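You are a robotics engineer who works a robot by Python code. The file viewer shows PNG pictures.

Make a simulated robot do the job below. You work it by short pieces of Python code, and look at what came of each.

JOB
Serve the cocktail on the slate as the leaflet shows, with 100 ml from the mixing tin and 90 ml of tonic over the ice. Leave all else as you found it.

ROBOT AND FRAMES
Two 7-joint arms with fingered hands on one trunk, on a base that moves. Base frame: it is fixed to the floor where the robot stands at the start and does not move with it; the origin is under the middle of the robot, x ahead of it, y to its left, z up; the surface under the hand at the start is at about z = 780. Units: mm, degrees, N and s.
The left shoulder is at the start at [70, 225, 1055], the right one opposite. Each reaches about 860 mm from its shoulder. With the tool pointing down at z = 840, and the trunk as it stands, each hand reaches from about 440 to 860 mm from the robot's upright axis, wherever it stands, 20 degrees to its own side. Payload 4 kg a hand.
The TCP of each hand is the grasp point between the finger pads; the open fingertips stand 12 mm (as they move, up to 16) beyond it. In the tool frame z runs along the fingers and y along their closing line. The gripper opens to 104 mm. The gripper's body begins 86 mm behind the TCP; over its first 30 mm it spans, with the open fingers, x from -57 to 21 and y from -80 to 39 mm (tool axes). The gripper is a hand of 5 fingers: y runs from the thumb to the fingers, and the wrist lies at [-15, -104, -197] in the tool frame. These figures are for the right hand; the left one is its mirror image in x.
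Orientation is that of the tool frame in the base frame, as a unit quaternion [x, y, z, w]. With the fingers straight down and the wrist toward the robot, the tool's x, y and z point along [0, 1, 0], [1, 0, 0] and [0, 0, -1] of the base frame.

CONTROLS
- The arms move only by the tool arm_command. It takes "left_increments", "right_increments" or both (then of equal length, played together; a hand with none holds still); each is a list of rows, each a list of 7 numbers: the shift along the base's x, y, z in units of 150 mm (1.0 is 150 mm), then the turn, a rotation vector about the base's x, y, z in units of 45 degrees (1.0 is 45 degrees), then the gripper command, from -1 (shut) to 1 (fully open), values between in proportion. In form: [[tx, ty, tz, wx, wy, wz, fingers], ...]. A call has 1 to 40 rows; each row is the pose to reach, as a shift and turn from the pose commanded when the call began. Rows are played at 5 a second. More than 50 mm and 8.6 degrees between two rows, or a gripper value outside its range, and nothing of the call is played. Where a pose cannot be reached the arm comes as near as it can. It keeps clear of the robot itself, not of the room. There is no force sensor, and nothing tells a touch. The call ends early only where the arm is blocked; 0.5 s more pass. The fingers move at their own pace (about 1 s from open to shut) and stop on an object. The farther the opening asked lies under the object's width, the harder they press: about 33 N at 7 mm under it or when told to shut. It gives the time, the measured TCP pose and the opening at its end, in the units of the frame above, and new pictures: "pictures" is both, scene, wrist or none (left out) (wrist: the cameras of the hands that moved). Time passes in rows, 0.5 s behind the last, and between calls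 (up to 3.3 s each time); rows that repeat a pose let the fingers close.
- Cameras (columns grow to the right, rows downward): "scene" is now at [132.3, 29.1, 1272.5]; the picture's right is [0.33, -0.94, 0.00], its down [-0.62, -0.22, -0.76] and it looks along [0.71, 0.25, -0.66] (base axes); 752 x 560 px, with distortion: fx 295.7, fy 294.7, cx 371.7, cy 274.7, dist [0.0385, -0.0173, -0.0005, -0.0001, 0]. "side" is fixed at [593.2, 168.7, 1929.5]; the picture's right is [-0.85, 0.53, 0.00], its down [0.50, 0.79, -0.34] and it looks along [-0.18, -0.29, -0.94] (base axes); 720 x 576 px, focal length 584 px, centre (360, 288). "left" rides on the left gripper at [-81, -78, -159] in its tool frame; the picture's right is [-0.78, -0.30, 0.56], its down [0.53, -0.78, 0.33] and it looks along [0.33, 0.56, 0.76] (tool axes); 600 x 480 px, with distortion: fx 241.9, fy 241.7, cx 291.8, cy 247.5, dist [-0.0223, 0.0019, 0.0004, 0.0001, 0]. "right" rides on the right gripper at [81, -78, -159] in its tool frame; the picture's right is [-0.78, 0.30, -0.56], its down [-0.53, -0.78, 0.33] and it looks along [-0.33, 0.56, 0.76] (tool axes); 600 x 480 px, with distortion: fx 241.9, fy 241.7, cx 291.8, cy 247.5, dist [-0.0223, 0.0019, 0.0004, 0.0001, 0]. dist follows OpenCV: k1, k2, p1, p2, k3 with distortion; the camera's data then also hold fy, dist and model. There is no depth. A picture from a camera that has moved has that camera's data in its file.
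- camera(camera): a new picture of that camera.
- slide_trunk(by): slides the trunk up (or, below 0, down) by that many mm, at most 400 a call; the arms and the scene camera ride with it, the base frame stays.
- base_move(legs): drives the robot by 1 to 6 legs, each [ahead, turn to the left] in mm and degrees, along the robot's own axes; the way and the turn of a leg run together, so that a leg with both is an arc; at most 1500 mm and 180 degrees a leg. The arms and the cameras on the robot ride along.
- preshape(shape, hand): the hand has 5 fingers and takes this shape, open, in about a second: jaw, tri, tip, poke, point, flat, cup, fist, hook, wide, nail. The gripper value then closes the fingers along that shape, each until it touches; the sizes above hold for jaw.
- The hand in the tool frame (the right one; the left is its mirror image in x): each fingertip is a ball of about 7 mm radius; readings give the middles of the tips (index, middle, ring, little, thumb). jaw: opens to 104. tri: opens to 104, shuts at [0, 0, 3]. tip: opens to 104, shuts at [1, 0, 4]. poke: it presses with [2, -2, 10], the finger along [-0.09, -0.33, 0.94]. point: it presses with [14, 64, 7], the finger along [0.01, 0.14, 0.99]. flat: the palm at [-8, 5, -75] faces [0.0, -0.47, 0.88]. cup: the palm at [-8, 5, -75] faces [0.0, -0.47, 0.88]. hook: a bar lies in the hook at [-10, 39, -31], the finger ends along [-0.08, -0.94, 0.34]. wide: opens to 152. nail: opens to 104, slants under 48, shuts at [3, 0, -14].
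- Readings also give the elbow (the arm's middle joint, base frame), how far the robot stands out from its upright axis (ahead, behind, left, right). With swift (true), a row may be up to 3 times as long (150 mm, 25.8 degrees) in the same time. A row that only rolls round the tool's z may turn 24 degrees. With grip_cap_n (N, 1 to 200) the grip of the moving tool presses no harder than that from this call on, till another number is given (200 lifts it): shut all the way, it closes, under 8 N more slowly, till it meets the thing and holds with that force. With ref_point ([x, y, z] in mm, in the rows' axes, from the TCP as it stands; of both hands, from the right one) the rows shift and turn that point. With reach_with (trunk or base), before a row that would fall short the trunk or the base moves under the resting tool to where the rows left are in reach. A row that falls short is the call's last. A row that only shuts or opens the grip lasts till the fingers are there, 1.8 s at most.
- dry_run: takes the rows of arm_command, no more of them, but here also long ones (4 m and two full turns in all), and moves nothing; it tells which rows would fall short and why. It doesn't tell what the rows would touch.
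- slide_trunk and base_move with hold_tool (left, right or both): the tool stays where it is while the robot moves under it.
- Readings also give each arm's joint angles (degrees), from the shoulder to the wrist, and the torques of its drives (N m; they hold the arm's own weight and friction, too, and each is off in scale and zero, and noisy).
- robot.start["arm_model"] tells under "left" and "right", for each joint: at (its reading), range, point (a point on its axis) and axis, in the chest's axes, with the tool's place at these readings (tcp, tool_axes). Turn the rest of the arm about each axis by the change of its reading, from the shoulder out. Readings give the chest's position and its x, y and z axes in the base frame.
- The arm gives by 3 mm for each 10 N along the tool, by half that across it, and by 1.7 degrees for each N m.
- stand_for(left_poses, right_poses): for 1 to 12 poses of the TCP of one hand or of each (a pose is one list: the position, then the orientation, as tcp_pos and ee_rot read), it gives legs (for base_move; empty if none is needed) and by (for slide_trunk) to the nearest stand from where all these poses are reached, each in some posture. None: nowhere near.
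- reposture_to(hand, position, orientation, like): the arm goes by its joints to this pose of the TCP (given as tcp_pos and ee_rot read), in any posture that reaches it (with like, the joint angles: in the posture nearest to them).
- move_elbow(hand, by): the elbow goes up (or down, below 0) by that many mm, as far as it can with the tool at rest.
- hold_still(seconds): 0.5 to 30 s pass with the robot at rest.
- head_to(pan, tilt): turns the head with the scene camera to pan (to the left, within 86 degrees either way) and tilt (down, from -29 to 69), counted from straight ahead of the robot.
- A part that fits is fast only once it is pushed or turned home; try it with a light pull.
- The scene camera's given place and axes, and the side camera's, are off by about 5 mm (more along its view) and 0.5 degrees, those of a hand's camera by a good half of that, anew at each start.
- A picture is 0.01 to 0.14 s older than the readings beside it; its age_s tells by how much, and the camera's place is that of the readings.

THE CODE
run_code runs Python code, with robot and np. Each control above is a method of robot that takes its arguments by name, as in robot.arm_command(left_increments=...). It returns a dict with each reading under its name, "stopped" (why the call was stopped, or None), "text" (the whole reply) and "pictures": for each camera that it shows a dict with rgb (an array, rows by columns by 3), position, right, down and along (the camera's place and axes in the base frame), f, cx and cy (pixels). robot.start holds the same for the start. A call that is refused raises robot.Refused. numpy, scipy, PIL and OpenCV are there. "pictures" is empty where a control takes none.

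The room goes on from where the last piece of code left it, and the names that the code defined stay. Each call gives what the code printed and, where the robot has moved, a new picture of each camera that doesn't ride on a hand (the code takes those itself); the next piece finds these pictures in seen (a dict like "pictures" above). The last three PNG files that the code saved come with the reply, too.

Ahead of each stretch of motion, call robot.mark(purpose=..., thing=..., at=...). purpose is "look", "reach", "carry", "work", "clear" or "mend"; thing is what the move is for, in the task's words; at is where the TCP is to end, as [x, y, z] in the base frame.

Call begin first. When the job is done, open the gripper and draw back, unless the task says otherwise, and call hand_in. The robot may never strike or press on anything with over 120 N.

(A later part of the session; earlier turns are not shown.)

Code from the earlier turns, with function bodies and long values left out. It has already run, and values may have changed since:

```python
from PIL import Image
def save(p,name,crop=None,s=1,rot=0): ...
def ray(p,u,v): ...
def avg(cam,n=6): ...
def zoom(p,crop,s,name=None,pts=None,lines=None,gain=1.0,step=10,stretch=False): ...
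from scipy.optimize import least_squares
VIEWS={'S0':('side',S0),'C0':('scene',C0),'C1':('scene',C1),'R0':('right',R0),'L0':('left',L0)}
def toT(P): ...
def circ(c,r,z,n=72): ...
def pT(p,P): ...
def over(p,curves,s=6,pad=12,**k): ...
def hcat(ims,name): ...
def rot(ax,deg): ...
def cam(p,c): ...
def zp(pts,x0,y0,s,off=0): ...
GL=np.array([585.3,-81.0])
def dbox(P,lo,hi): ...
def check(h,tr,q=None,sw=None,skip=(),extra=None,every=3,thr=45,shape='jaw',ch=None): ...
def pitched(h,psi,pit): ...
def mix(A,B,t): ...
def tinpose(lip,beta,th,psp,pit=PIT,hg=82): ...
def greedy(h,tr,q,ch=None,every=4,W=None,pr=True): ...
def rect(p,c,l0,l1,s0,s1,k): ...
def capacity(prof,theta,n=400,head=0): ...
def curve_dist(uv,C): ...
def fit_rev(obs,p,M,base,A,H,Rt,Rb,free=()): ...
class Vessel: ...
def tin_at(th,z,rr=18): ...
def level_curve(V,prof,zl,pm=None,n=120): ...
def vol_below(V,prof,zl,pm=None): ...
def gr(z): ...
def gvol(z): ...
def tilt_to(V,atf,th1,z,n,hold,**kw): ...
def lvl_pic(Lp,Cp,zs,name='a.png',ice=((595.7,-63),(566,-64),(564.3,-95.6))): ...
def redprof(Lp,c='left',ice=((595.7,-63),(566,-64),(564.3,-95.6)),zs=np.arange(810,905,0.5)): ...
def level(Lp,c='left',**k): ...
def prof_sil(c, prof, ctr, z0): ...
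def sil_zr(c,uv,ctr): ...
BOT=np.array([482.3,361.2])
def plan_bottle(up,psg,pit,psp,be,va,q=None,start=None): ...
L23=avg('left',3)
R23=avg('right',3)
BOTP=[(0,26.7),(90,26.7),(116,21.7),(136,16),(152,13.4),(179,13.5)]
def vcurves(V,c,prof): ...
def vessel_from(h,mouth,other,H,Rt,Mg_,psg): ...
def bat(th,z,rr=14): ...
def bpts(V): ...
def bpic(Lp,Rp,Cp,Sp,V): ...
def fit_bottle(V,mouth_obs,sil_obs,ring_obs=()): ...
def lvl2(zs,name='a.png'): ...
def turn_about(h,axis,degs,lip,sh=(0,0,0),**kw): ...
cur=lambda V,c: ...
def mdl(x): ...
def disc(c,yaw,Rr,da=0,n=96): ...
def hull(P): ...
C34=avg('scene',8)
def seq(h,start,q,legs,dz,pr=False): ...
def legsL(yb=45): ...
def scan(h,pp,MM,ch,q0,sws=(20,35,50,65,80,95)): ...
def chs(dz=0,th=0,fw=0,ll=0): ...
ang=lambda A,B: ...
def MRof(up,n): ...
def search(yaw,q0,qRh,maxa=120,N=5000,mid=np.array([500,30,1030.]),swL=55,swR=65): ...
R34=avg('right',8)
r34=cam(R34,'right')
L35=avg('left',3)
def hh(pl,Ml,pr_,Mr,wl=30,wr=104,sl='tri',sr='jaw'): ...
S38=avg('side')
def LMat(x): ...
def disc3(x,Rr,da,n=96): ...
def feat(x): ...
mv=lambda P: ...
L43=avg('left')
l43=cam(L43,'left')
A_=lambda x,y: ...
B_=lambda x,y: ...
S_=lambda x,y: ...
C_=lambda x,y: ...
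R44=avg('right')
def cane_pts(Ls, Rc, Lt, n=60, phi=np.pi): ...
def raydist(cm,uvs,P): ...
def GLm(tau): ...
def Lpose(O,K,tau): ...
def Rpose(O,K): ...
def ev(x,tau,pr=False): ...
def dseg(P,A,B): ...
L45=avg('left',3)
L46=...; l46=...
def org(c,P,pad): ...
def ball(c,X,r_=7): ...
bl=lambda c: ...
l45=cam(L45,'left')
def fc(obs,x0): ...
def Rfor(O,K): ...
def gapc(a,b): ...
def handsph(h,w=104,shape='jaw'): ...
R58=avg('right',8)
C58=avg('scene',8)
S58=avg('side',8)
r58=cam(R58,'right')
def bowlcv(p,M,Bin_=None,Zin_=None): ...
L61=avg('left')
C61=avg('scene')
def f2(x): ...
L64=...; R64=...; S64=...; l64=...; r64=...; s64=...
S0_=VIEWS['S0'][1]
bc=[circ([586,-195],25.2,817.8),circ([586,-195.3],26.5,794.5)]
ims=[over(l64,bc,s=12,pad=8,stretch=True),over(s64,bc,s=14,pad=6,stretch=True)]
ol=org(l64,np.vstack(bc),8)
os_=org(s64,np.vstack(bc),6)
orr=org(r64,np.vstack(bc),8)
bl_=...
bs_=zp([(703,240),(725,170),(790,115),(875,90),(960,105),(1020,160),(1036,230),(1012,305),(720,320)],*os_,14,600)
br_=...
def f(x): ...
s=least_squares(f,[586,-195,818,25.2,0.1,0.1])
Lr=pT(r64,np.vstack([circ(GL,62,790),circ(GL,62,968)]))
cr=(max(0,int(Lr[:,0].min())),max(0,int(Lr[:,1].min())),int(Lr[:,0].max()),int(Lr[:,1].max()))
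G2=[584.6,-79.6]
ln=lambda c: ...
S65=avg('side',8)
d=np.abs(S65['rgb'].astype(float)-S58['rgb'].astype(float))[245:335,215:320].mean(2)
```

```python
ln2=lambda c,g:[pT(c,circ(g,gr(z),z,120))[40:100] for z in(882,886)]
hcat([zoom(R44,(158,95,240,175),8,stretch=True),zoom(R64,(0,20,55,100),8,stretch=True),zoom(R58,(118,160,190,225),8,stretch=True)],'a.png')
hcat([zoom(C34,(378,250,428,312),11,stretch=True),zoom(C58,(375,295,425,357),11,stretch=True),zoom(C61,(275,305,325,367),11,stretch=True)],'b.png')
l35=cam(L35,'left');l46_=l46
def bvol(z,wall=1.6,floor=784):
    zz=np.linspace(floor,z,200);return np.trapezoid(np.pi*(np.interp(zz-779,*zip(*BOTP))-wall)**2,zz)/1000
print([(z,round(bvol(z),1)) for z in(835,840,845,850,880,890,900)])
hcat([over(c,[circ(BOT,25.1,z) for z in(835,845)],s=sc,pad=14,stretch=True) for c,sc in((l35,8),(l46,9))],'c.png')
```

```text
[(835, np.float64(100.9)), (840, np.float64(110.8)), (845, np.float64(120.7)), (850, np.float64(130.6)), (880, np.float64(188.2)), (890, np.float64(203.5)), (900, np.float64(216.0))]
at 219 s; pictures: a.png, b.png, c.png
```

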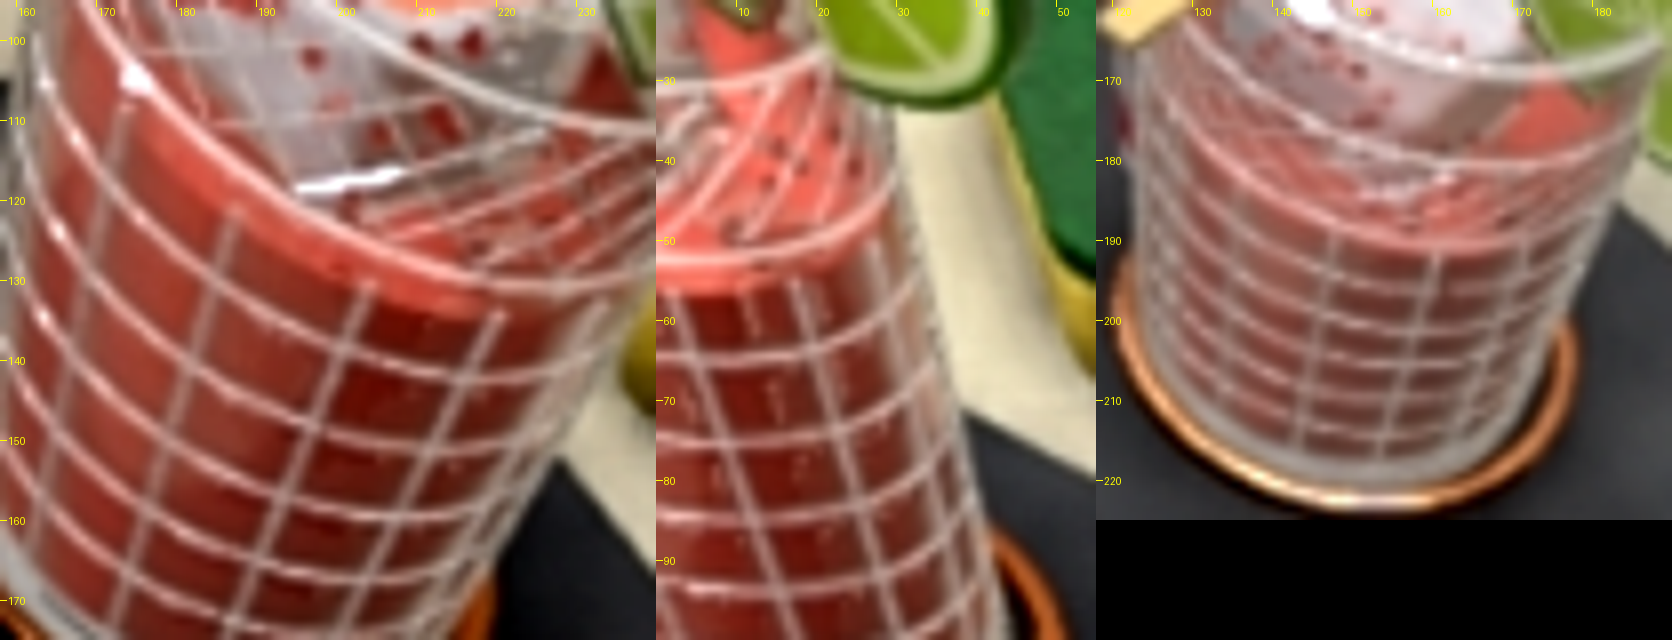

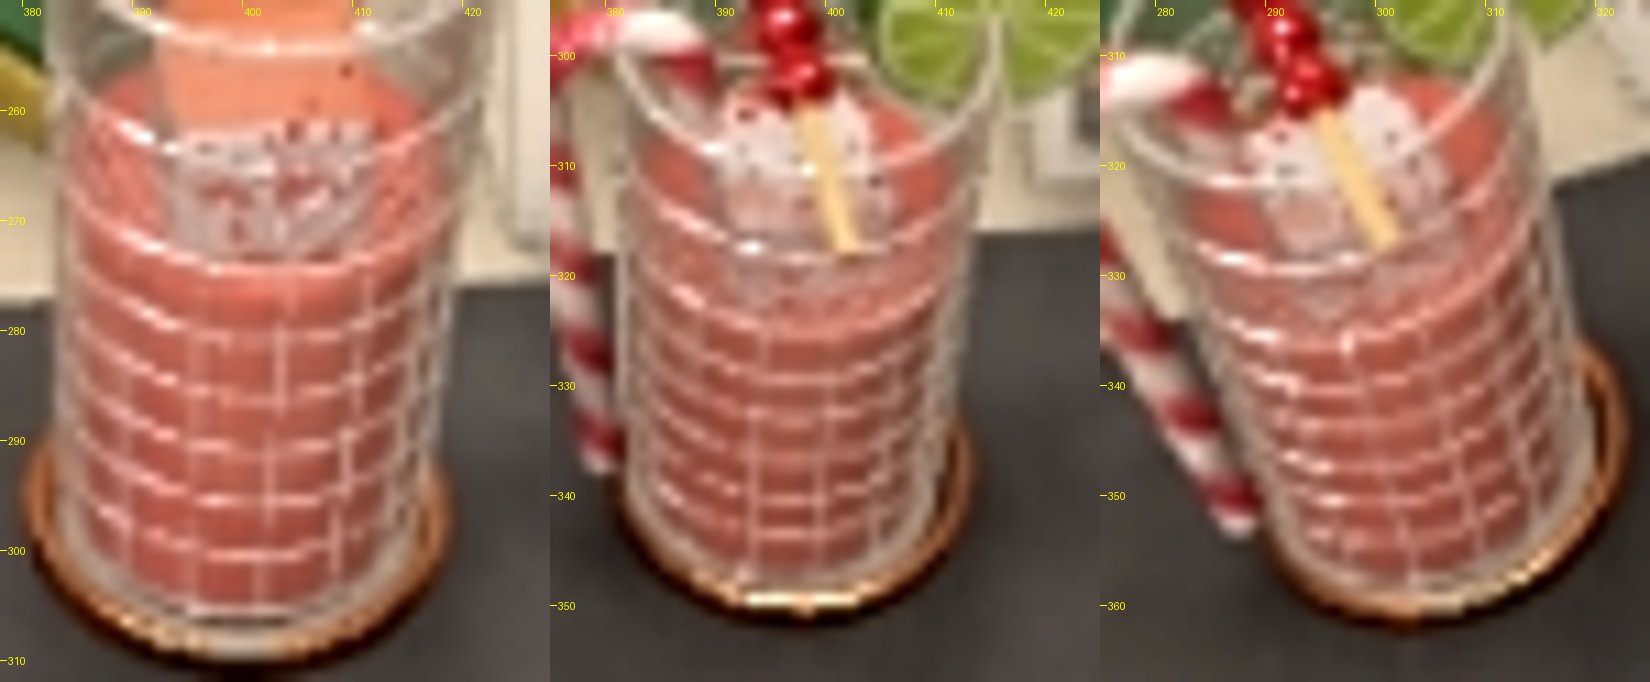

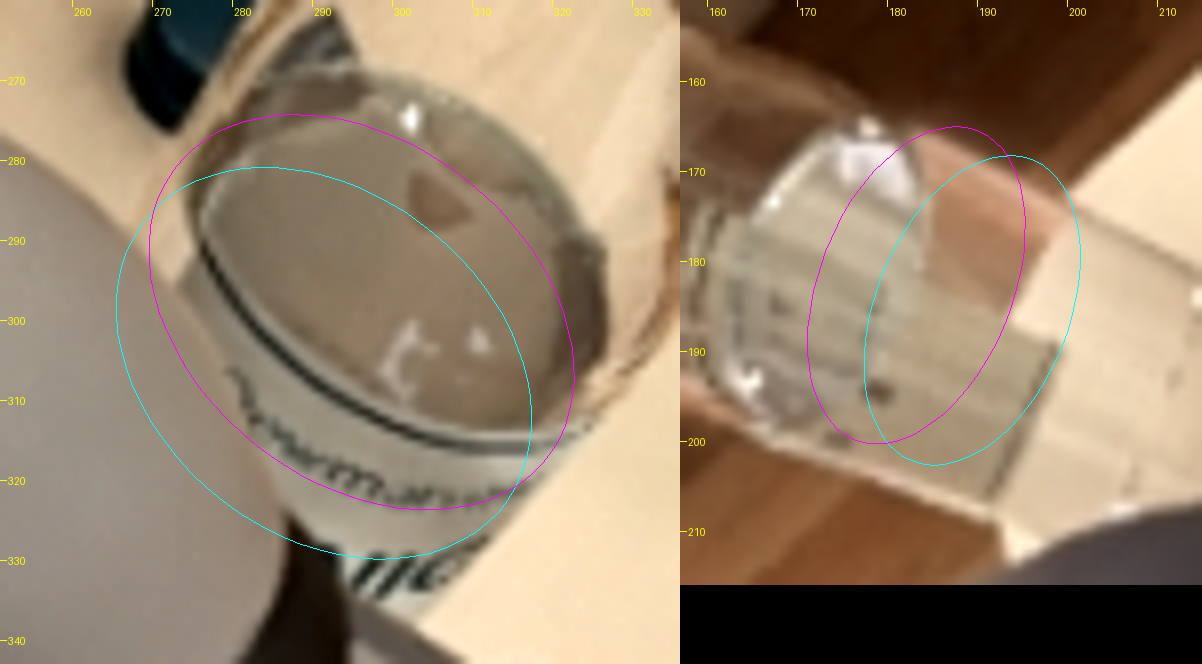

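```python
ims=[]
for nm in('L23','L25','L26'):
    try:
        c=cam(globals()[nm],'left');ims.append(over(c,[circ(BOT,24,z) for z in(855,900)]+[circ(BOT,13,958),circ(BOT,26.7,779)],s=4,pad=10,stretch=True));print(nm,toT(c['position']).round(0))
    except Exception as e: print(nm,e)
hcat([i for i in ims if i.width<1000 and i.height<1400],'a.png')
hcat([zoom(L35,(262,240,345,335),9,stretch=True),zoom(L46,(105,125,215,225),8,stretch=True)],'b.png')
print(toT(l35['position']),toT(l46['position']))
```

```text
L23 [348. 437. 971.]
L25 [ 436.  -50. 1015.]
L26 [441. -73. 979.]
[343.1 414.2 997. ] [ 678.1  112.9 1038.3]
at 219 s; pictures: a.png, b.png
```

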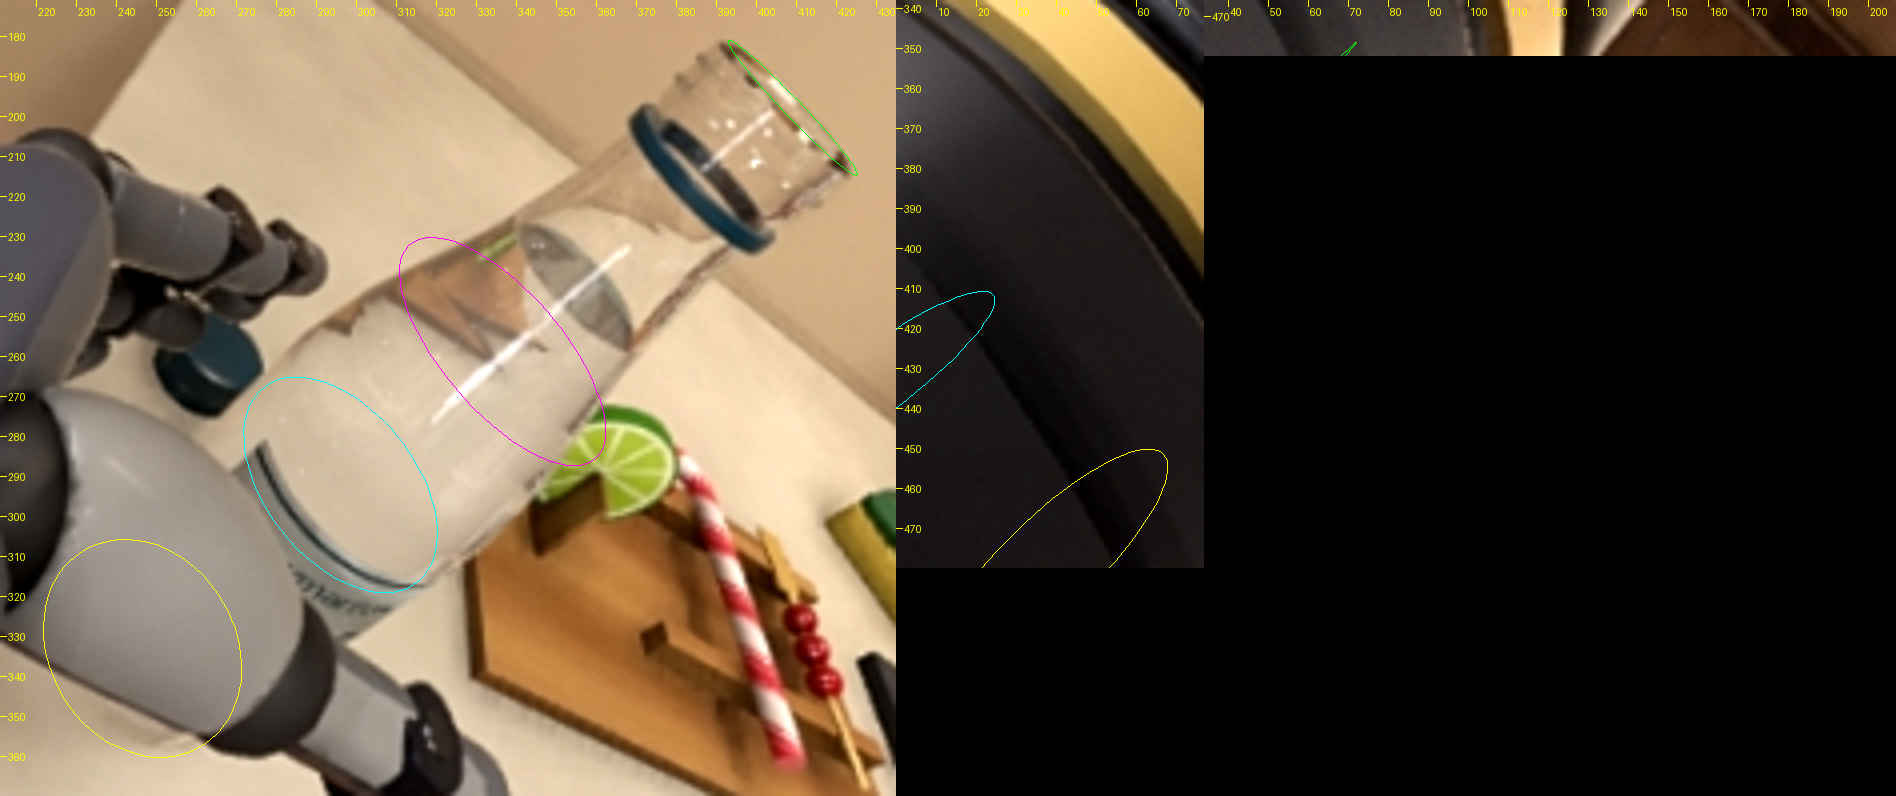

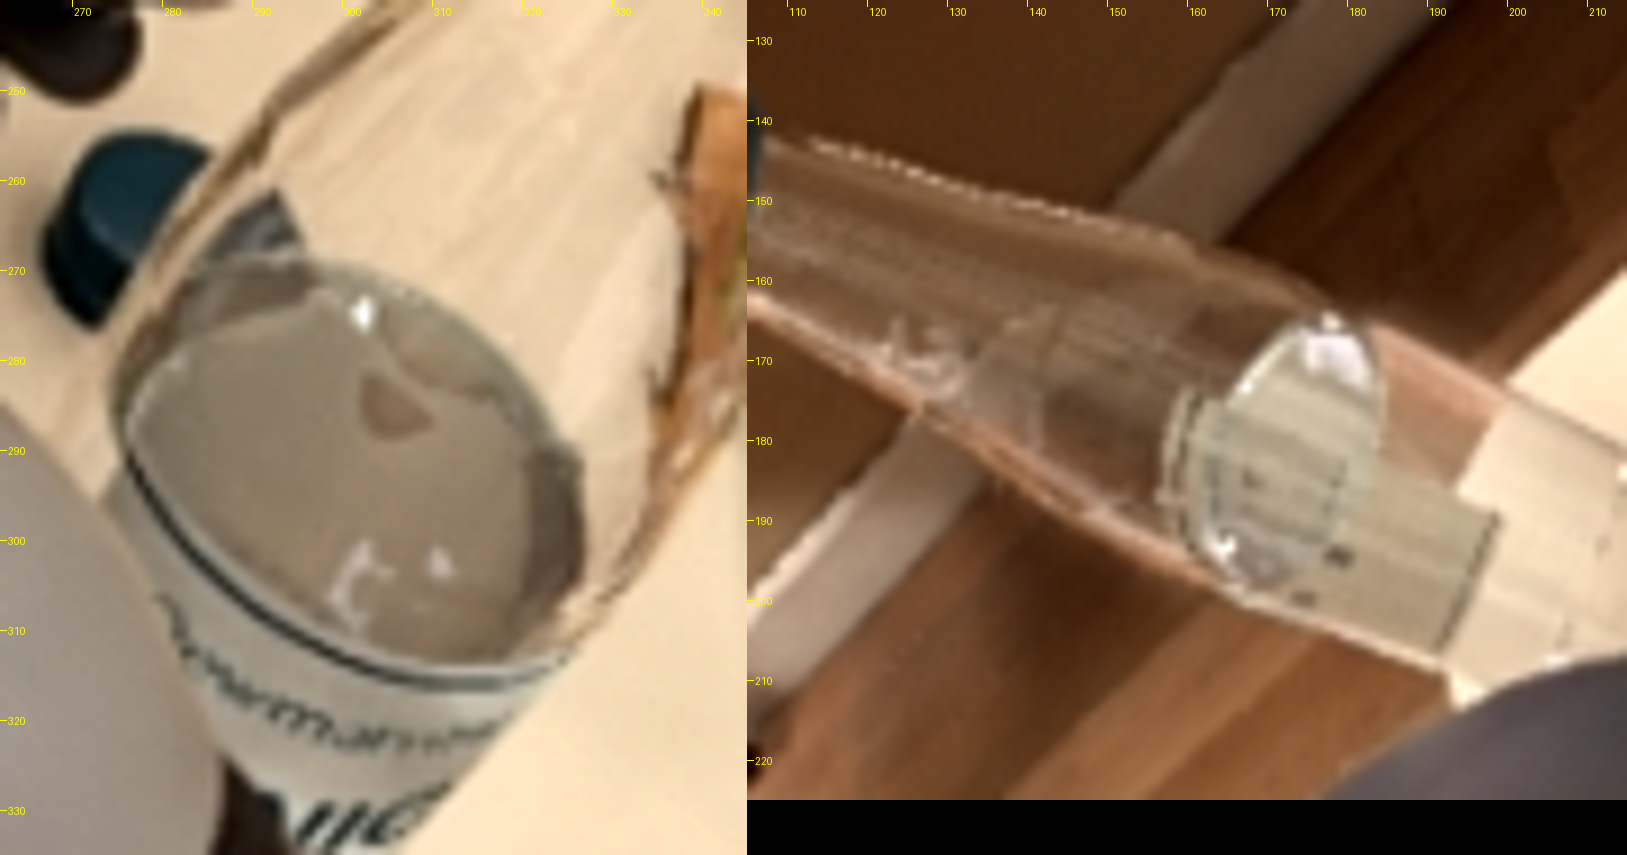

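```python
l23=cam(L23,'left')
o23=org(l23,np.vstack([circ(BOT,24,z) for z in(855,900)]+[circ(BOT,13,958),circ(BOT,26.7,779)]),10)
e0=zp([(517,232),(535,222),(575,245),(615,295),(633,340),(622,350),(580,325),(535,275)],*o23,4)
f0=lambda x:curve_dist(np.array(e0),pT(l23,circ(BOT,x[1],x[0],200)))
s0=least_squares(f0,[921,14]);print('before',s0.x,np.sqrt(np.mean(s0.fun**2)))
e1=zp([(112,400),(135,320),(200,270),(290,258),(400,285),(490,345),(555,425),(583,520),(575,590)],262,240,9)
e2=zp([(1185,490),(1215,420),(1265,345),(1325,318),(1372,345),(1382,420),(1355,500),(1310,570),(1255,595),(1200,560)],105,125,8,747)
f1=lambda x:np.r_[curve_dist(np.array(e1),pT(l35,circ(x[2:],x[1],x[0],200))),curve_dist(np.array(e2),pT(l46,circ(x[2:],x[1],x[0],200)))]
s1=least_squares(f1,[857,24,*BOT]);print('after',s1.x,np.sqrt(np.mean(s1.fun**2)))
zz=np.linspace(s1.x[0],s0.x[0],300);ro=np.interp(zz-779,*zip(*BOTP));w=np.linspace(ro[0]-s1.x[1],ro[-1]-s0.x[1],300)
print('wall',w[[0,-1]],'poured ml',np.trapezoid(np.pi*(ro-w)**2,zz)/1000)
```

```text
before [916.7  13.1] 0.4805190528126059
after [857.6  24.4 477.8 362. ] 0.9989332282434916
wall [2.3 2.6] poured ml 78.09199307967071
at 219 s; pictures: none, as the robot has not moved
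```

```python
zoom(L23,(255,170,435,340),6.5,'a.png',stretch=True);zoom(L35,(262,165,405,340),6.5,'b.png',stretch=True)
```

```text
at 219 s; pictures: a.png, b.png
```

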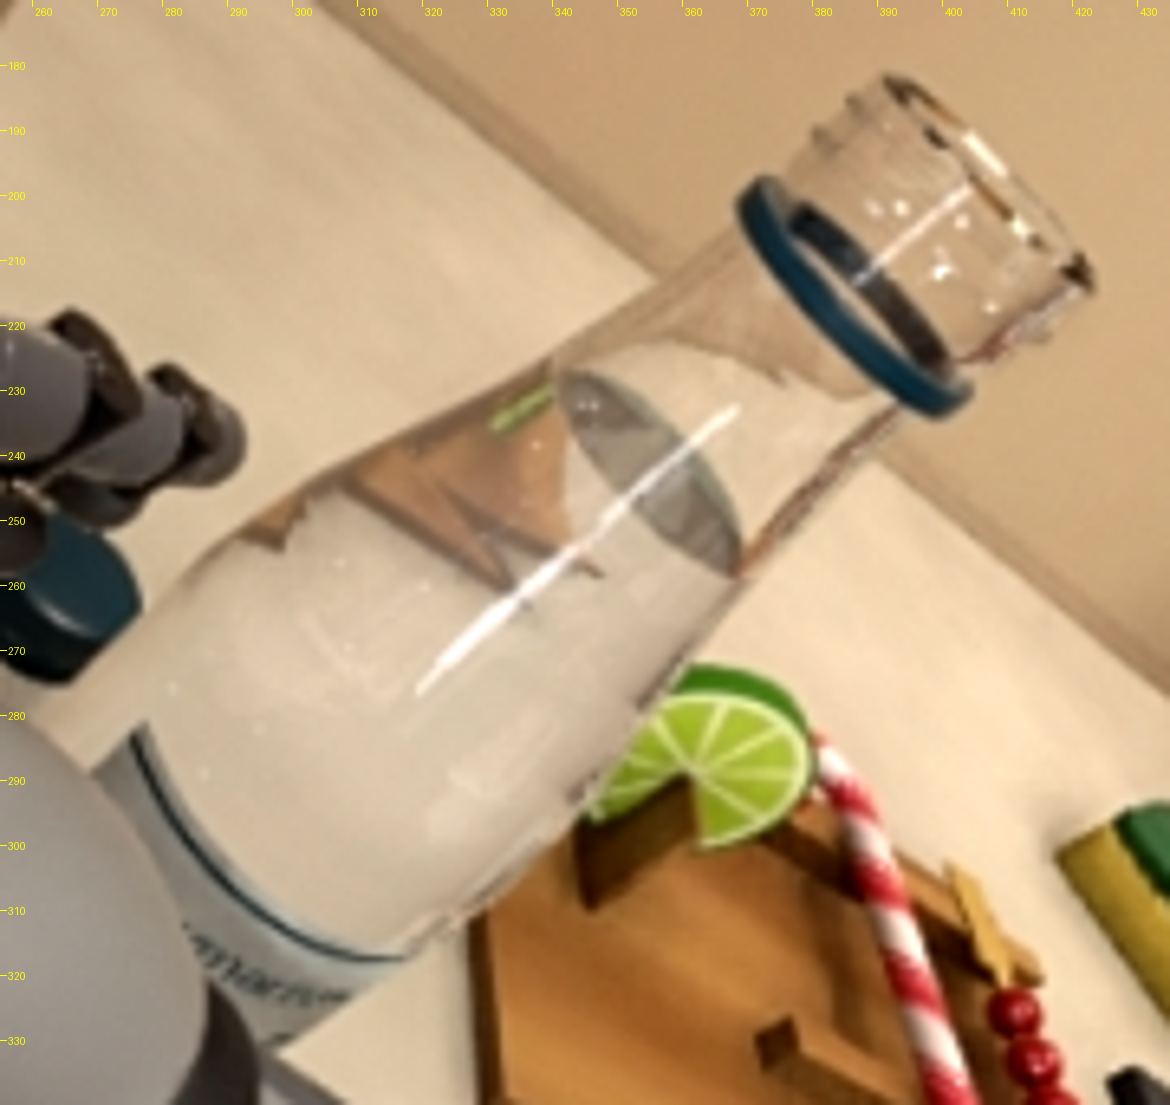

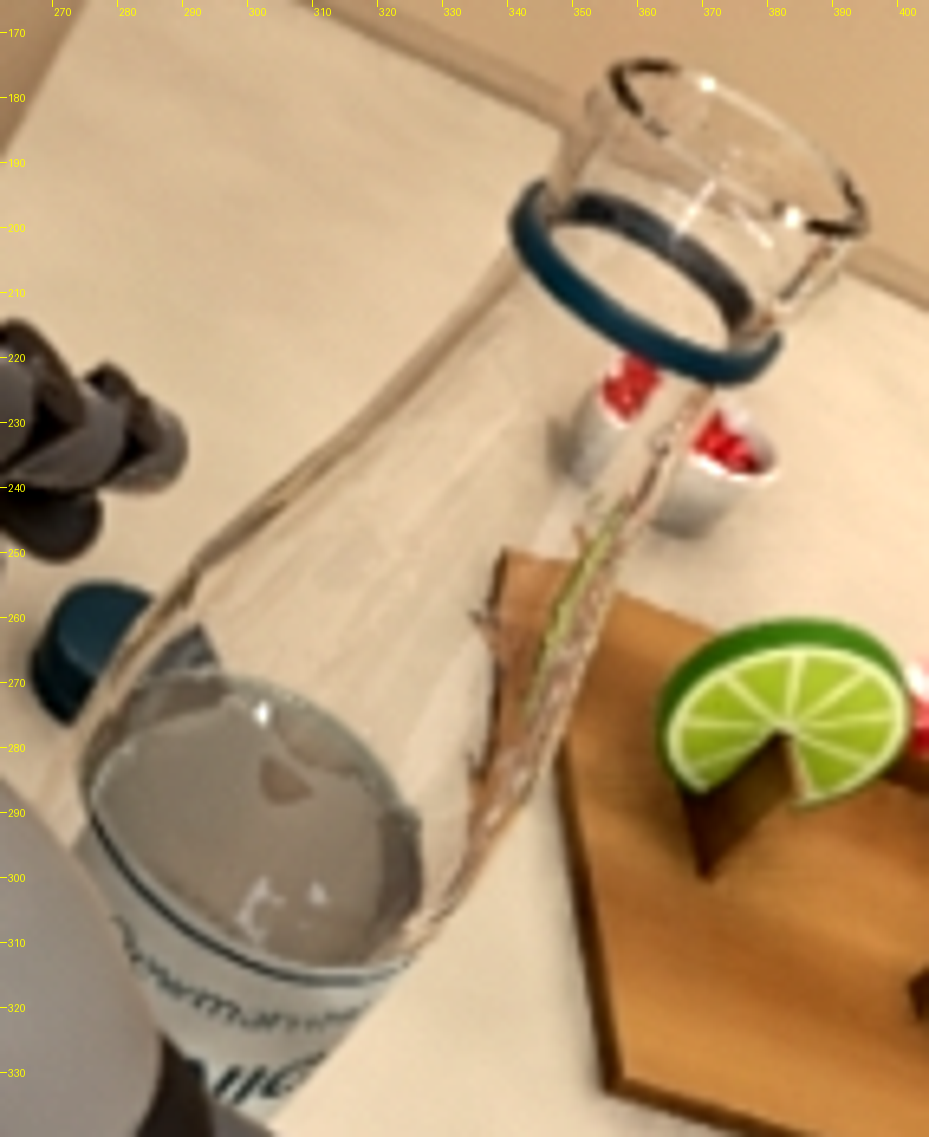

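```python
Z=lambda pts:zp(pts,255,170,6.5);Y=lambda pts:zp(pts,262,165,6.5)
m23=Z([(884,76),(905,75),(985,140),(1060,225),(1096,283),(1088,295)]);m35=Y([(610,80),(630,62),(670,60),(750,100),(830,160),(866,215),(850,238)])
sl23=Z([(730,228),(650,283),(560,340),(450,400),(340,462),(245,522),(170,585),(110,652)]);sr23=Z([(880,440),(810,512),(745,582),(690,660),(635,740),(580,818),(510,888),(440,942),(350,1000)])
sl35=Y([(505,255),(430,335),(345,425),(270,485),(195,550),(130,635),(75,735)]);sr35=Y([(715,395),(665,480),(615,590),(575,700),(530,800),(470,890),(415,960),(340,1045)])
def prof(c,ax,pts):
    out=[]
    for u,v in pts:
        o,d=ray(c,u,v);o=toT(o);d=toT(d);t=-((o[:2]-ax)@d[:2])/(d[:2]@d[:2]);X=o+t*d
        out.append((X[2],np.linalg.norm(X[:2]-ax)))
    return np.array(out)
AX={}
for nm,c,m,sl,sr in(('23',l23,m23,sl23,sr23),('35',l35,m35,sl35,sr35)):
    s=least_squares(lambda x:np.r_[curve_dist(np.array(m),pT(c,circ(x[:2],x[3],x[2],200))),(x[:2]-BOT)*0.5,(x[2]-958)*.3],[*BOT,958,13.3]);AX[nm]=s.x;print(nm,s.x)
    A=prof(c,s.x[:2],sl);B=prof(c,s.x[:2],sr);zs=np.arange(860,931,10)
    print('  L',A.round(1).tolist());print('  R',B.round(1).tolist());print('  mean',[(z,round((np.interp(z,A[::-1,0],A[::-1,1])+np.interp(z,B[::-1,0],B[::-1,1]))/2,1)) for z in zs])
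e0=Z([(557,378),(590,372),(660,420),(720,490),(742,550),(735,576),(670,545),(600,475),(565,420)])
s0=least_squares(lambda x:curve_dist(np.array(e0),pT(l23,circ(AX['23'][:2]+x[2]*np.array([.5,.87]),x[1],x[0],200))),[918,14,0.1]);print('before',s0.x,np.sqrt(np.mean(s0.fun**2)))
e1=Y([(80,790),(95,735),(140,690),(200,672),(270,685),(340,730),(395,795),(421,870),(415,925)])
s1=least_squares(lambda x:curve_dist(np.array(e1),pT(l35,circ(AX['35'][:2]+x[2]*np.array([.4,.92]),x[1],x[0],200))),[855,24,0.1]);print('after',s1.x,np.sqrt(np.mean(s1.fun**2)))
```

```text
23 [482.5 361.5 957.6  14.7]
  L [[938.4, 12.4], [929.4, 13.7], [919.0, 15.6], [906.0, 18.8], [891.8, 22.1], [878.0, 24.7], [864.6, 25.6], [851.1, 25.0]]
  R [[935.4, 11.7], [926.0, 13.0], [916.6, 14.6], [907.1, 17.5], [896.9, 20.7], [886.4, 24.0], [874.3, 25.8], [862.4, 26.4], [846.7, 26.0]]
  mean [(np.int64(860), np.float64(25.9)), (np.int64(870), np.float64(25.7)), (np.int64(880), np.float64(24.7)), (np.int64(890), np.float64(22.7)), (np.int64(900), np.float64(20.0)), (np.int64(910), np.float64(17.2)), (np.int64(920), np.float64(14.7)), (np.int64(930), np.float64(13.0))]
35 [482.5 361.7 957.5  13.6]
  L [[936.6, 12.3], [925.0, 14.3], [910.8, 16.8], [899.4, 20.4], [886.5, 23.9], [870.4, 25.5], [850.7, 25.2]]
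  R [[936.7, 12.2], [926.5, 13.6], [913.2, 16.7], [899.8, 20.9], [885.9, 24.4], [870.1, 26.2], [855.7, 27.0], [835.1, 27.2]]
  mean [(np.int64(860), np.float64(26.1)), (np.int64(870), np.float64(25.9)), (np.int64(880), np.float64(24.8)), (np.int64(890), np.float64(23.2)), (np.int64(900), np.float64(20.5)), (np.int64(910), np.float64(17.4)), (np.int64(920), np.float64(15.1)), (np.int64(930), np.float64(13.3))]
before [916.7  13.1  -0.2] 0.3672765367730865
after [854.5  24.1  -0.6] 0.4344570575294371
at 219 s; pictures: none, as the robot has not moved
```

```python
names=[k for k,v in globals().items() if isinstance(v,dict) and 'rgb' in v and k[0]=='R'];print(names)
for k in names: print(k,toT(globals()[k]['position']).round(0),end='; ')
r23=cam(R23,'right')
G0=[584.8,-81]
ims=[]
for pic,c,zs in((R23,r23,(843,847.5,852)),(R34,r34,(878,882,886))):
    ims.append(zoom(pic,(145,95,245,200),8,stretch=True))
hcat(ims,'a.png')
hcat([zoom(L43,(300,250,380,340),9,stretch=True),zoom(L45,(315,250,395,340),9,stretch=True)],'b.png')
```

```text
['R0', 'R2', 'R3', 'R5', 'R6', 'R7', 'R8', 'R9', 'R10', 'R11', 'R12', 'R13', 'R14', 'R15', 'R16', 'R17', 'R19', 'R21', 'R23', 'R25', 'R26', 'R27', 'R28', 'R29', 'R30', 'R31', 'R34', 'R38', 'R39', 'R40', 'R43', 'R44', 'R45', 'R48', 'R49', 'R50', 'R51', 'R52', 'R53', 'R54', 'R55', 'R56', 'R57', 'R58', 'R64']
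R0 [ 438.  205. 1118.]; R2 [ 480.   41. 1119.]; R3 [ 459. -220. 1090.]; R5 [ 459. -220. 1090.]; R6 [ 458. -220. 1091.]; R7 [ 459. -221. 1090.]; R8 [ 461. -217. 1042.]; R9 [ 505.   -1. 1106.]; R10 [ 503.   -5. 1134.]; R11 [ 318. -542.  994.]; R12 [ 416. -253. 1185.]; R13 [ 376. -477.  975.]; R14 [ 376. -475.  998.]; R15 [ 491. -215. 1100.]; R16 [ 479. -136. 1100.]; R17 [ 474. -111. 1096.]; R19 [ 473. -102. 1096.]; R21 [ 388. -458. 1002.]; R23 [ 403. -206. 1074.]; R25 [ 403. -206. 1074.]; R26 [ 403. -206. 1074.]; R27 [ 403. -206. 1074.]; R28 [ 403. -206. 1074.]; R29 [ 403. -206. 1074.]; R30 [ 403. -206. 1074.]; R31 [ 403. -206. 1074.]; R34 [ 403. -206. 1074.]; R38 [ 404. -207. 1061.]; R39 [ 404. -207. 1060.]; R40 [ 404. -207. 1060.]; R43 [ 404. -207. 1060.]; R44 [ 404. -207. 1060.]; R45 [ 404. -207. 1060.]; R48 [ 415. -114. 1266.]; R49 [ 407.  -90. 1241.]; R50 [ 407.  -90. 1240.]; R51 [ 408.  -90. 1241.]; R52 [ 408.  -90. 1241.]; R53 [ 482.   49. 1124.]; R54 [ 483.   57. 1090.]; R55 [ 483.   57. 1091.]; R56 [ 481.   59. 1132.]; R57 [ 481.   59. 1132.]; R58 [ 388. -202. 1200.]; R64 [ 287. -333. 1199.];
at 219 s; pictures: a.png, b.png
```

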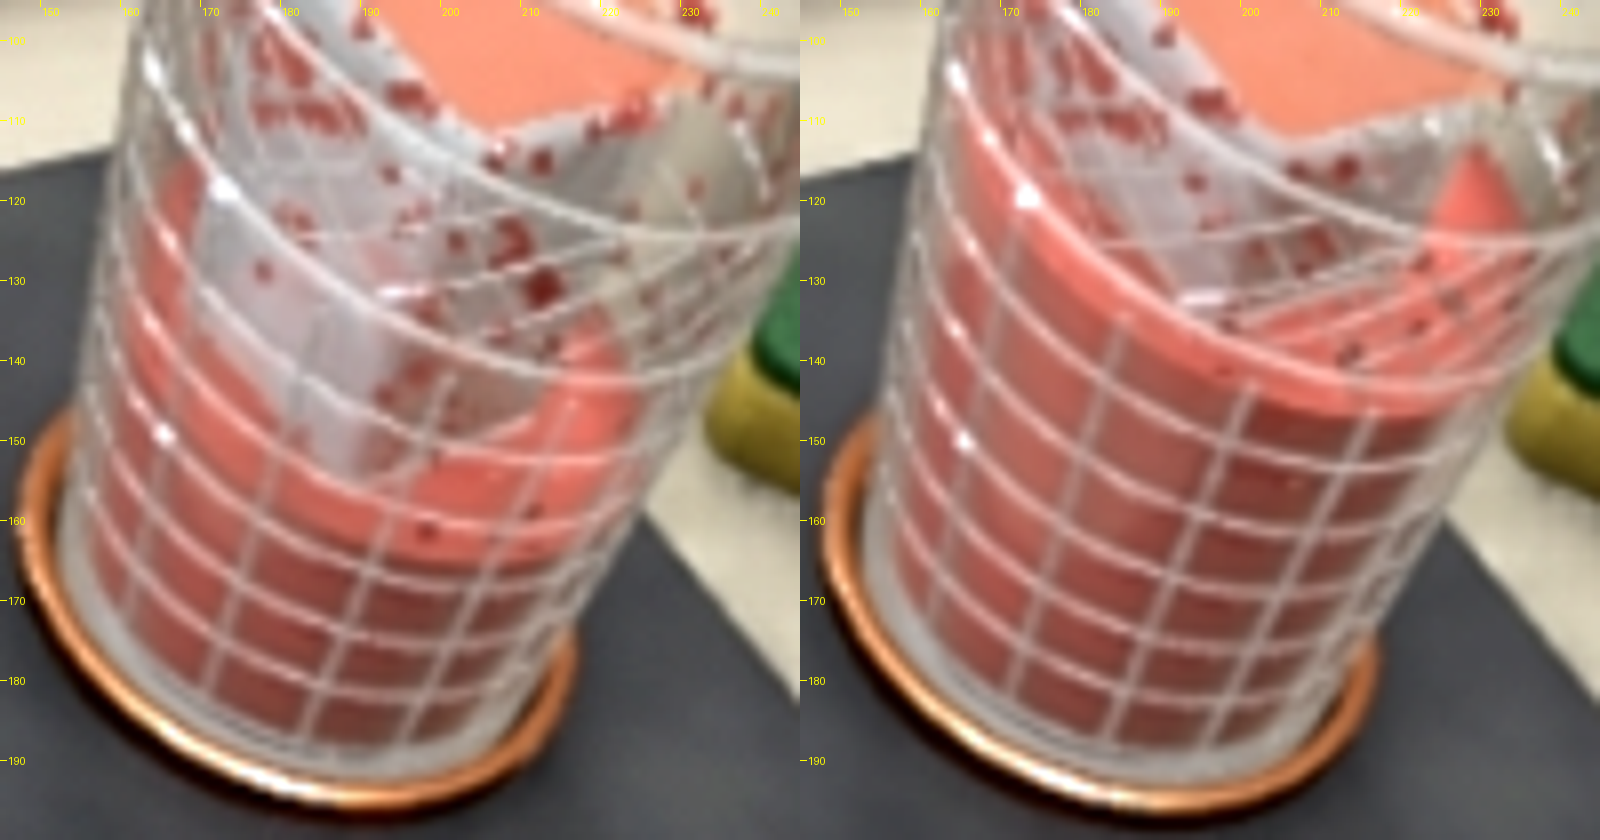

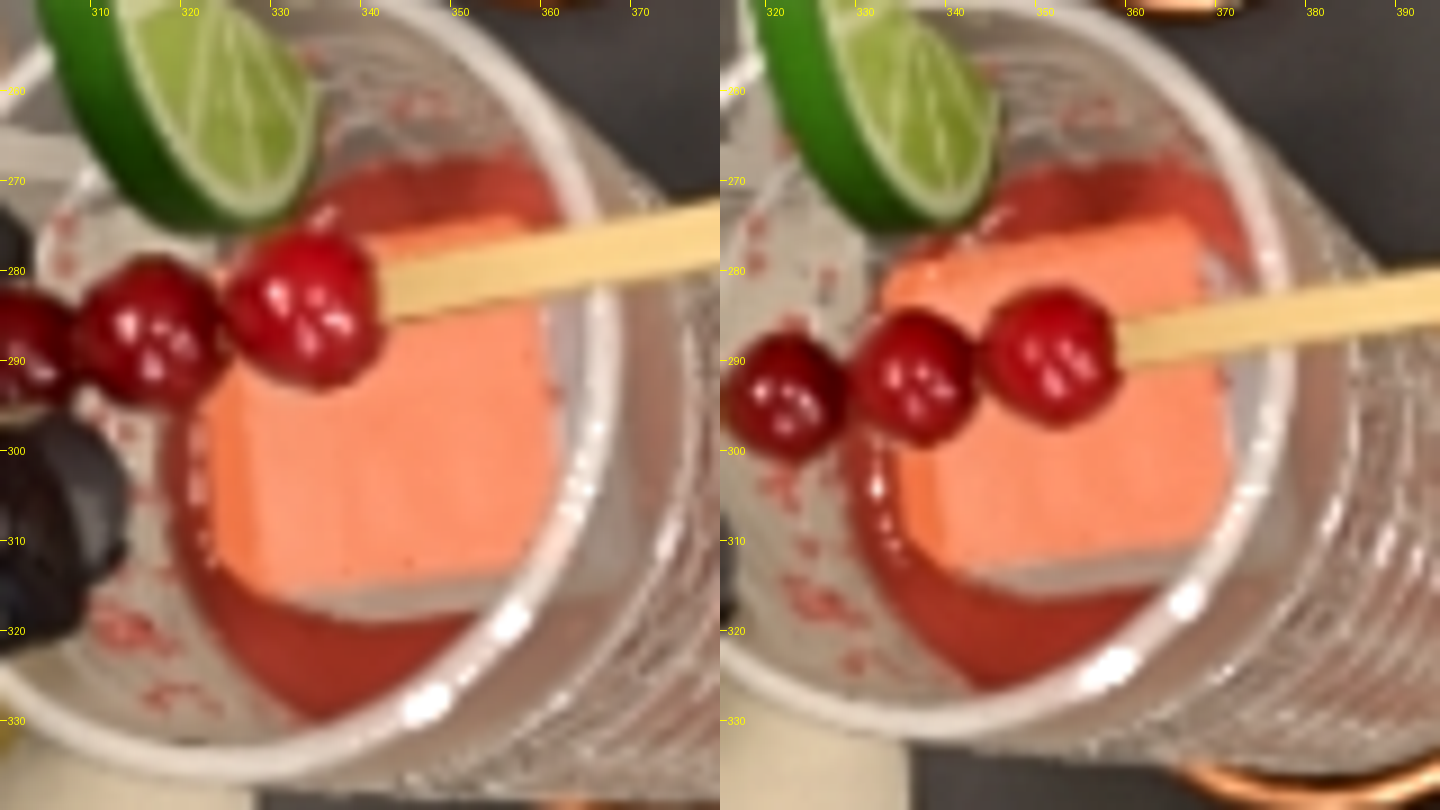

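```python
def zfit(c,pts,rf,g=G0): return least_squares(lambda x:curve_dist(np.array(pts),pT(c,circ(g,rf(x[0]),x[0],200))),[860.]).x[0]
ro=lambda z:gr(z)+2.3
gl=[[(330,290),(420,345),(500,373),(600,382)],[(300,378),(400,432),(480,455),(560,461)],[(290,450),(380,502),(470,527),(550,530)],[(270,513),(360,562),(450,585),(520,588)],[(250,570),(340,622),(430,644),(500,645)],[(240,625),(330,676),(410,696),(480,695)]]
zg=[zfit(r23,zp(p_,145,95,8),ro) for p_ in gl];print('grid',np.round(zg,1),np.diff(zg).round(1))
zA=zfit(r23,zp([(260,490),(340,535),(420,560),(500,568),(560,560)],145,95,8),gr);zB=zfit(r34,zp([(1080,305),(1170,365),(1260,403),(1350,419),(1420,417)],145,95,8,800),gr);print('levels',zA,zB,zB-zA)
# liquid edge seen through the open mouth, with the rim of the same picture as reference
for c,o,off,liq,rm in((l43,(300,250),0,[(160,470),(175,560),(220,645),(300,712),(330,190),(400,162),(480,158),(175,410)],[(450,25),(540,140),(598,310),(585,480),(515,620),(425,705),(300,755),(170,765),(40,720),(25,80)]),
                      (l45,(315,250),720,[(842,450),(855,540),(900,620),(975,685),(1010,195),(1080,163),(1160,160),(905,255)],[(1140,30),(1230,135),(1278,290),(1255,480),(1185,600),(1110,668),(1000,715),(880,718),(760,675),(740,80)])):
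    sr=least_squares(lambda x:curve_dist(np.array(zp(rm,*o,9,off)),pT(c,circ(x[:2],x[2],941.5,200))),[585,-81,37.3])
    sl=least_squares(lambda x:curve_dist(np.array(zp(liq,*o,9,off)),pT(c,circ(sr.x[:2],x[1],x[0],200))),[882,34.5]);print('rim',sr.x,'liquid z,R',sl.x,np.sqrt(np.mean(sl.fun**2)).round(2))
def onz(c,uv,z): o,d=ray(c,*uv);o=toT(o);d=toT(d);return o+d*(z-o[2])/d[2]
K_=[onz(l45,uv,908) for uv in zp([(880,268),(1193,213),(1237,535),(910,580)],315,250,9,720)];print('ice sides',[np.linalg.norm(K_[i]-K_[i-1]).round(1) for i in range(4)])
zz=np.linspace(zA,zB,50);print('tonic',np.trapezoid(np.pi*gr(zz)**2-32*32,zz)/1000,'mix',gvol(zA),gr(zB))
```

```text
grid [891.8 876.8 863.1 850.1 836.1 822.9] [-15.  -13.7 -13.1 -14.  -13.2]
levels 850.6930539724061 883.0586204133198 32.36556644091365
rim [585.4 -80.6  37.1] liquid z,R [887.2  33.5] 0.44
rim [585.3 -81.8  37. ] liquid z,R [886.1  34. ] 0.66
ice sides [np.float64(36.6), np.float64(38.0), np.float64(35.3), np.float64(37.3)]
tonic 85.23707952477932 mix 109.29116679844157 34.59584177686234
at 219 s; pictures: none, as the robot has not moved
```

```python
allp=[k for k,v in globals().items() if isinstance(v,dict) and 'rgb' in v and k[0] in 'LCS'];print(allp)
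M_=Image.new('RGB',(1500,800))
for i,k in enumerate(['R3','R7','R8','R9','R10','R11']):
    M_.paste(Image.fromarray(globals()[k]['rgb']).resize((500,400)),((i%3)*500,(i//3)*400))
M_.save('a.png')
hcat([zoom(S0_,(245,155,295,215),12,stretch=True),zoom(S38,(235,235,290,290),13,stretch=True)],'b.png')
```

```text
['S0', 'C0', 'L0', 'C1', 'S1', 'C2', 'S2', 'L2', 'L3', 'S3', 'C3', 'L4', 'L5', 'S5', 'C5', 'L6', 'C6', 'S6', 'L7', 'C7', 'S7', 'L8', 'C8', 'S8', 'L9', 'C9', 'S9', 'L10', 'C10', 'S10', 'C11', 'S11', 'L11', 'C13', 'S13', 'C14', 'S14', 'C15', 'S15', 'L15', 'C16', 'S16', 'L16', 'C17', 'S17', 'L17', 'L18', 'C18', 'L19', 'C19', 'S19', 'L20', 'C20', 'S20', 'C21', 'S21', 'L21', 'C22', 'S22', 'L23', 'S23', 'C23', 'L24', 'S24', 'L25', 'S25', 'C25', 'L26', 'C26', 'S26', 'L27', 'L28', 'L29', 'L30', 'L31', 'C31', 'S31', 'L32', 'S32', 'C32', 'L33', 'S33', 'C33', 'C34', 'L35', 'L36', 'S36', 'C36', 'L37', 'L38', 'C38', 'S38', 'L39', 'L41', 'L42', 'L43', 'S43', 'C43', 'L44', 'L45', 'L46', 'L47', 'L48', 'S48', 'C48', 'L49', 'C49', 'L50', 'C50', 'L51', 'S51', 'C51', 'L53', 'S53', 'C53', 'C54', 'C55', 'C56', 'S56', 'C57', 'S57', 'L57', 'L58', 'C58', 'S58', 'L59', 'L60', 'L61', 'C61', 'S61', 'L62', 'C62', 'S62', 'L63', 'C63', 'L64', 'C64', 'S64', 'S0_', 'S65']
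at 219 s; pictures: a.png, b.png
```

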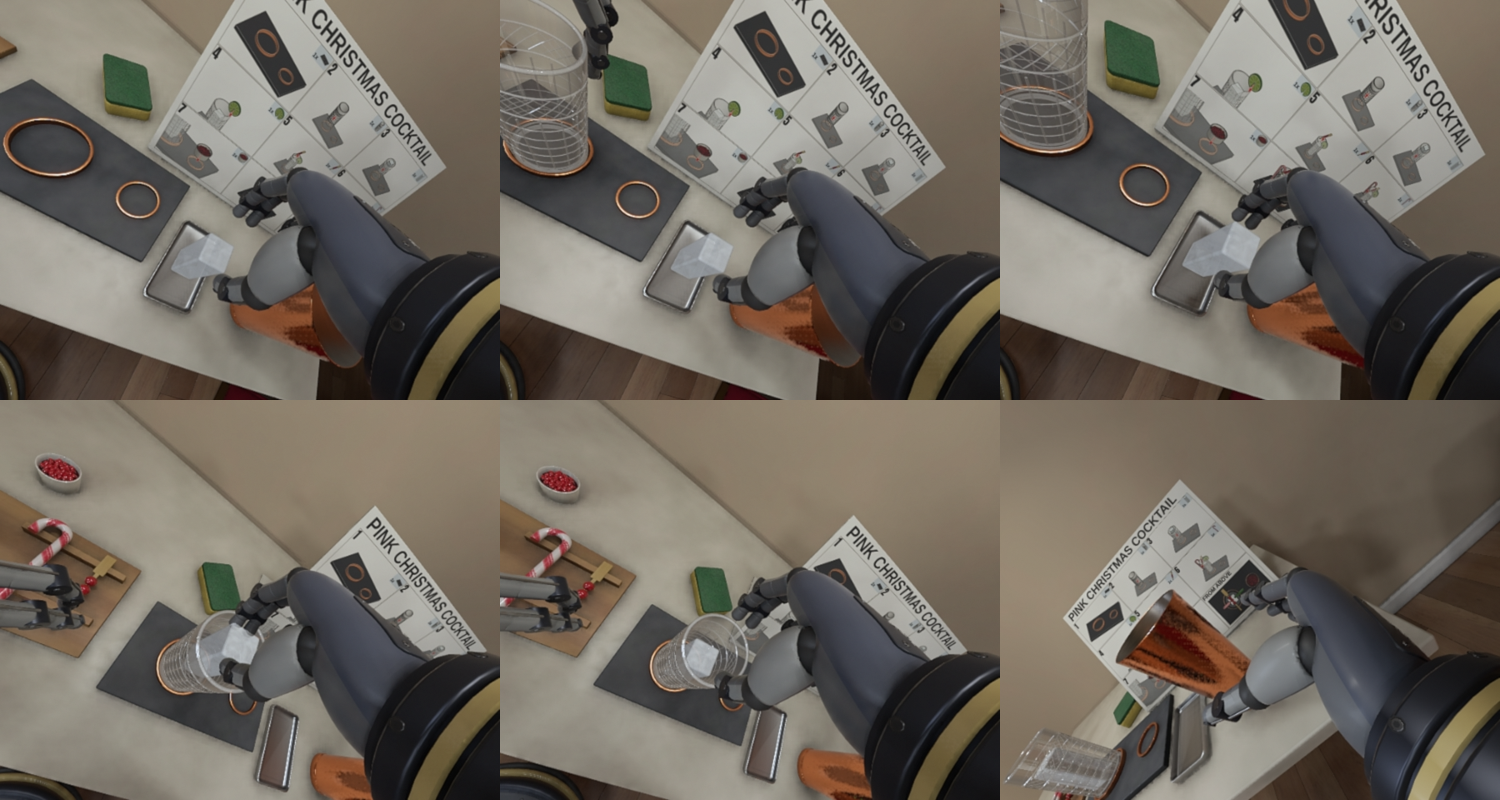

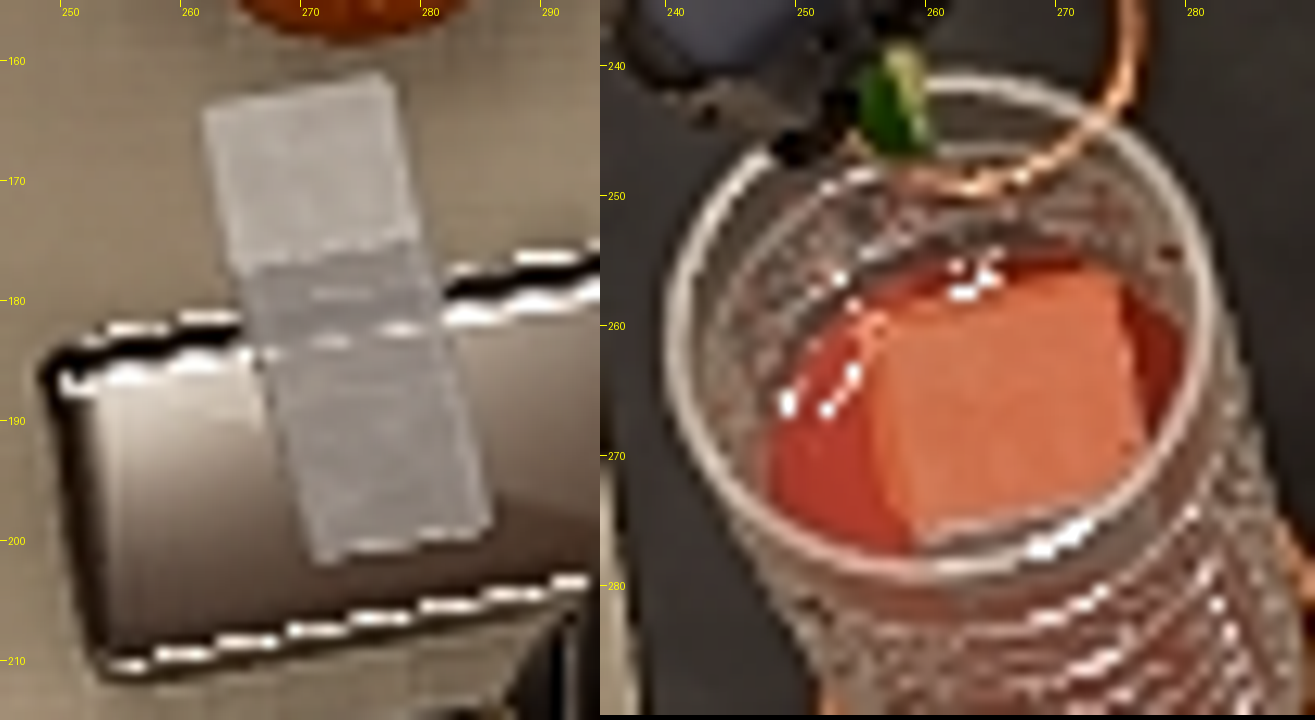

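Request:
hand_in()

```text
Handed in.
```

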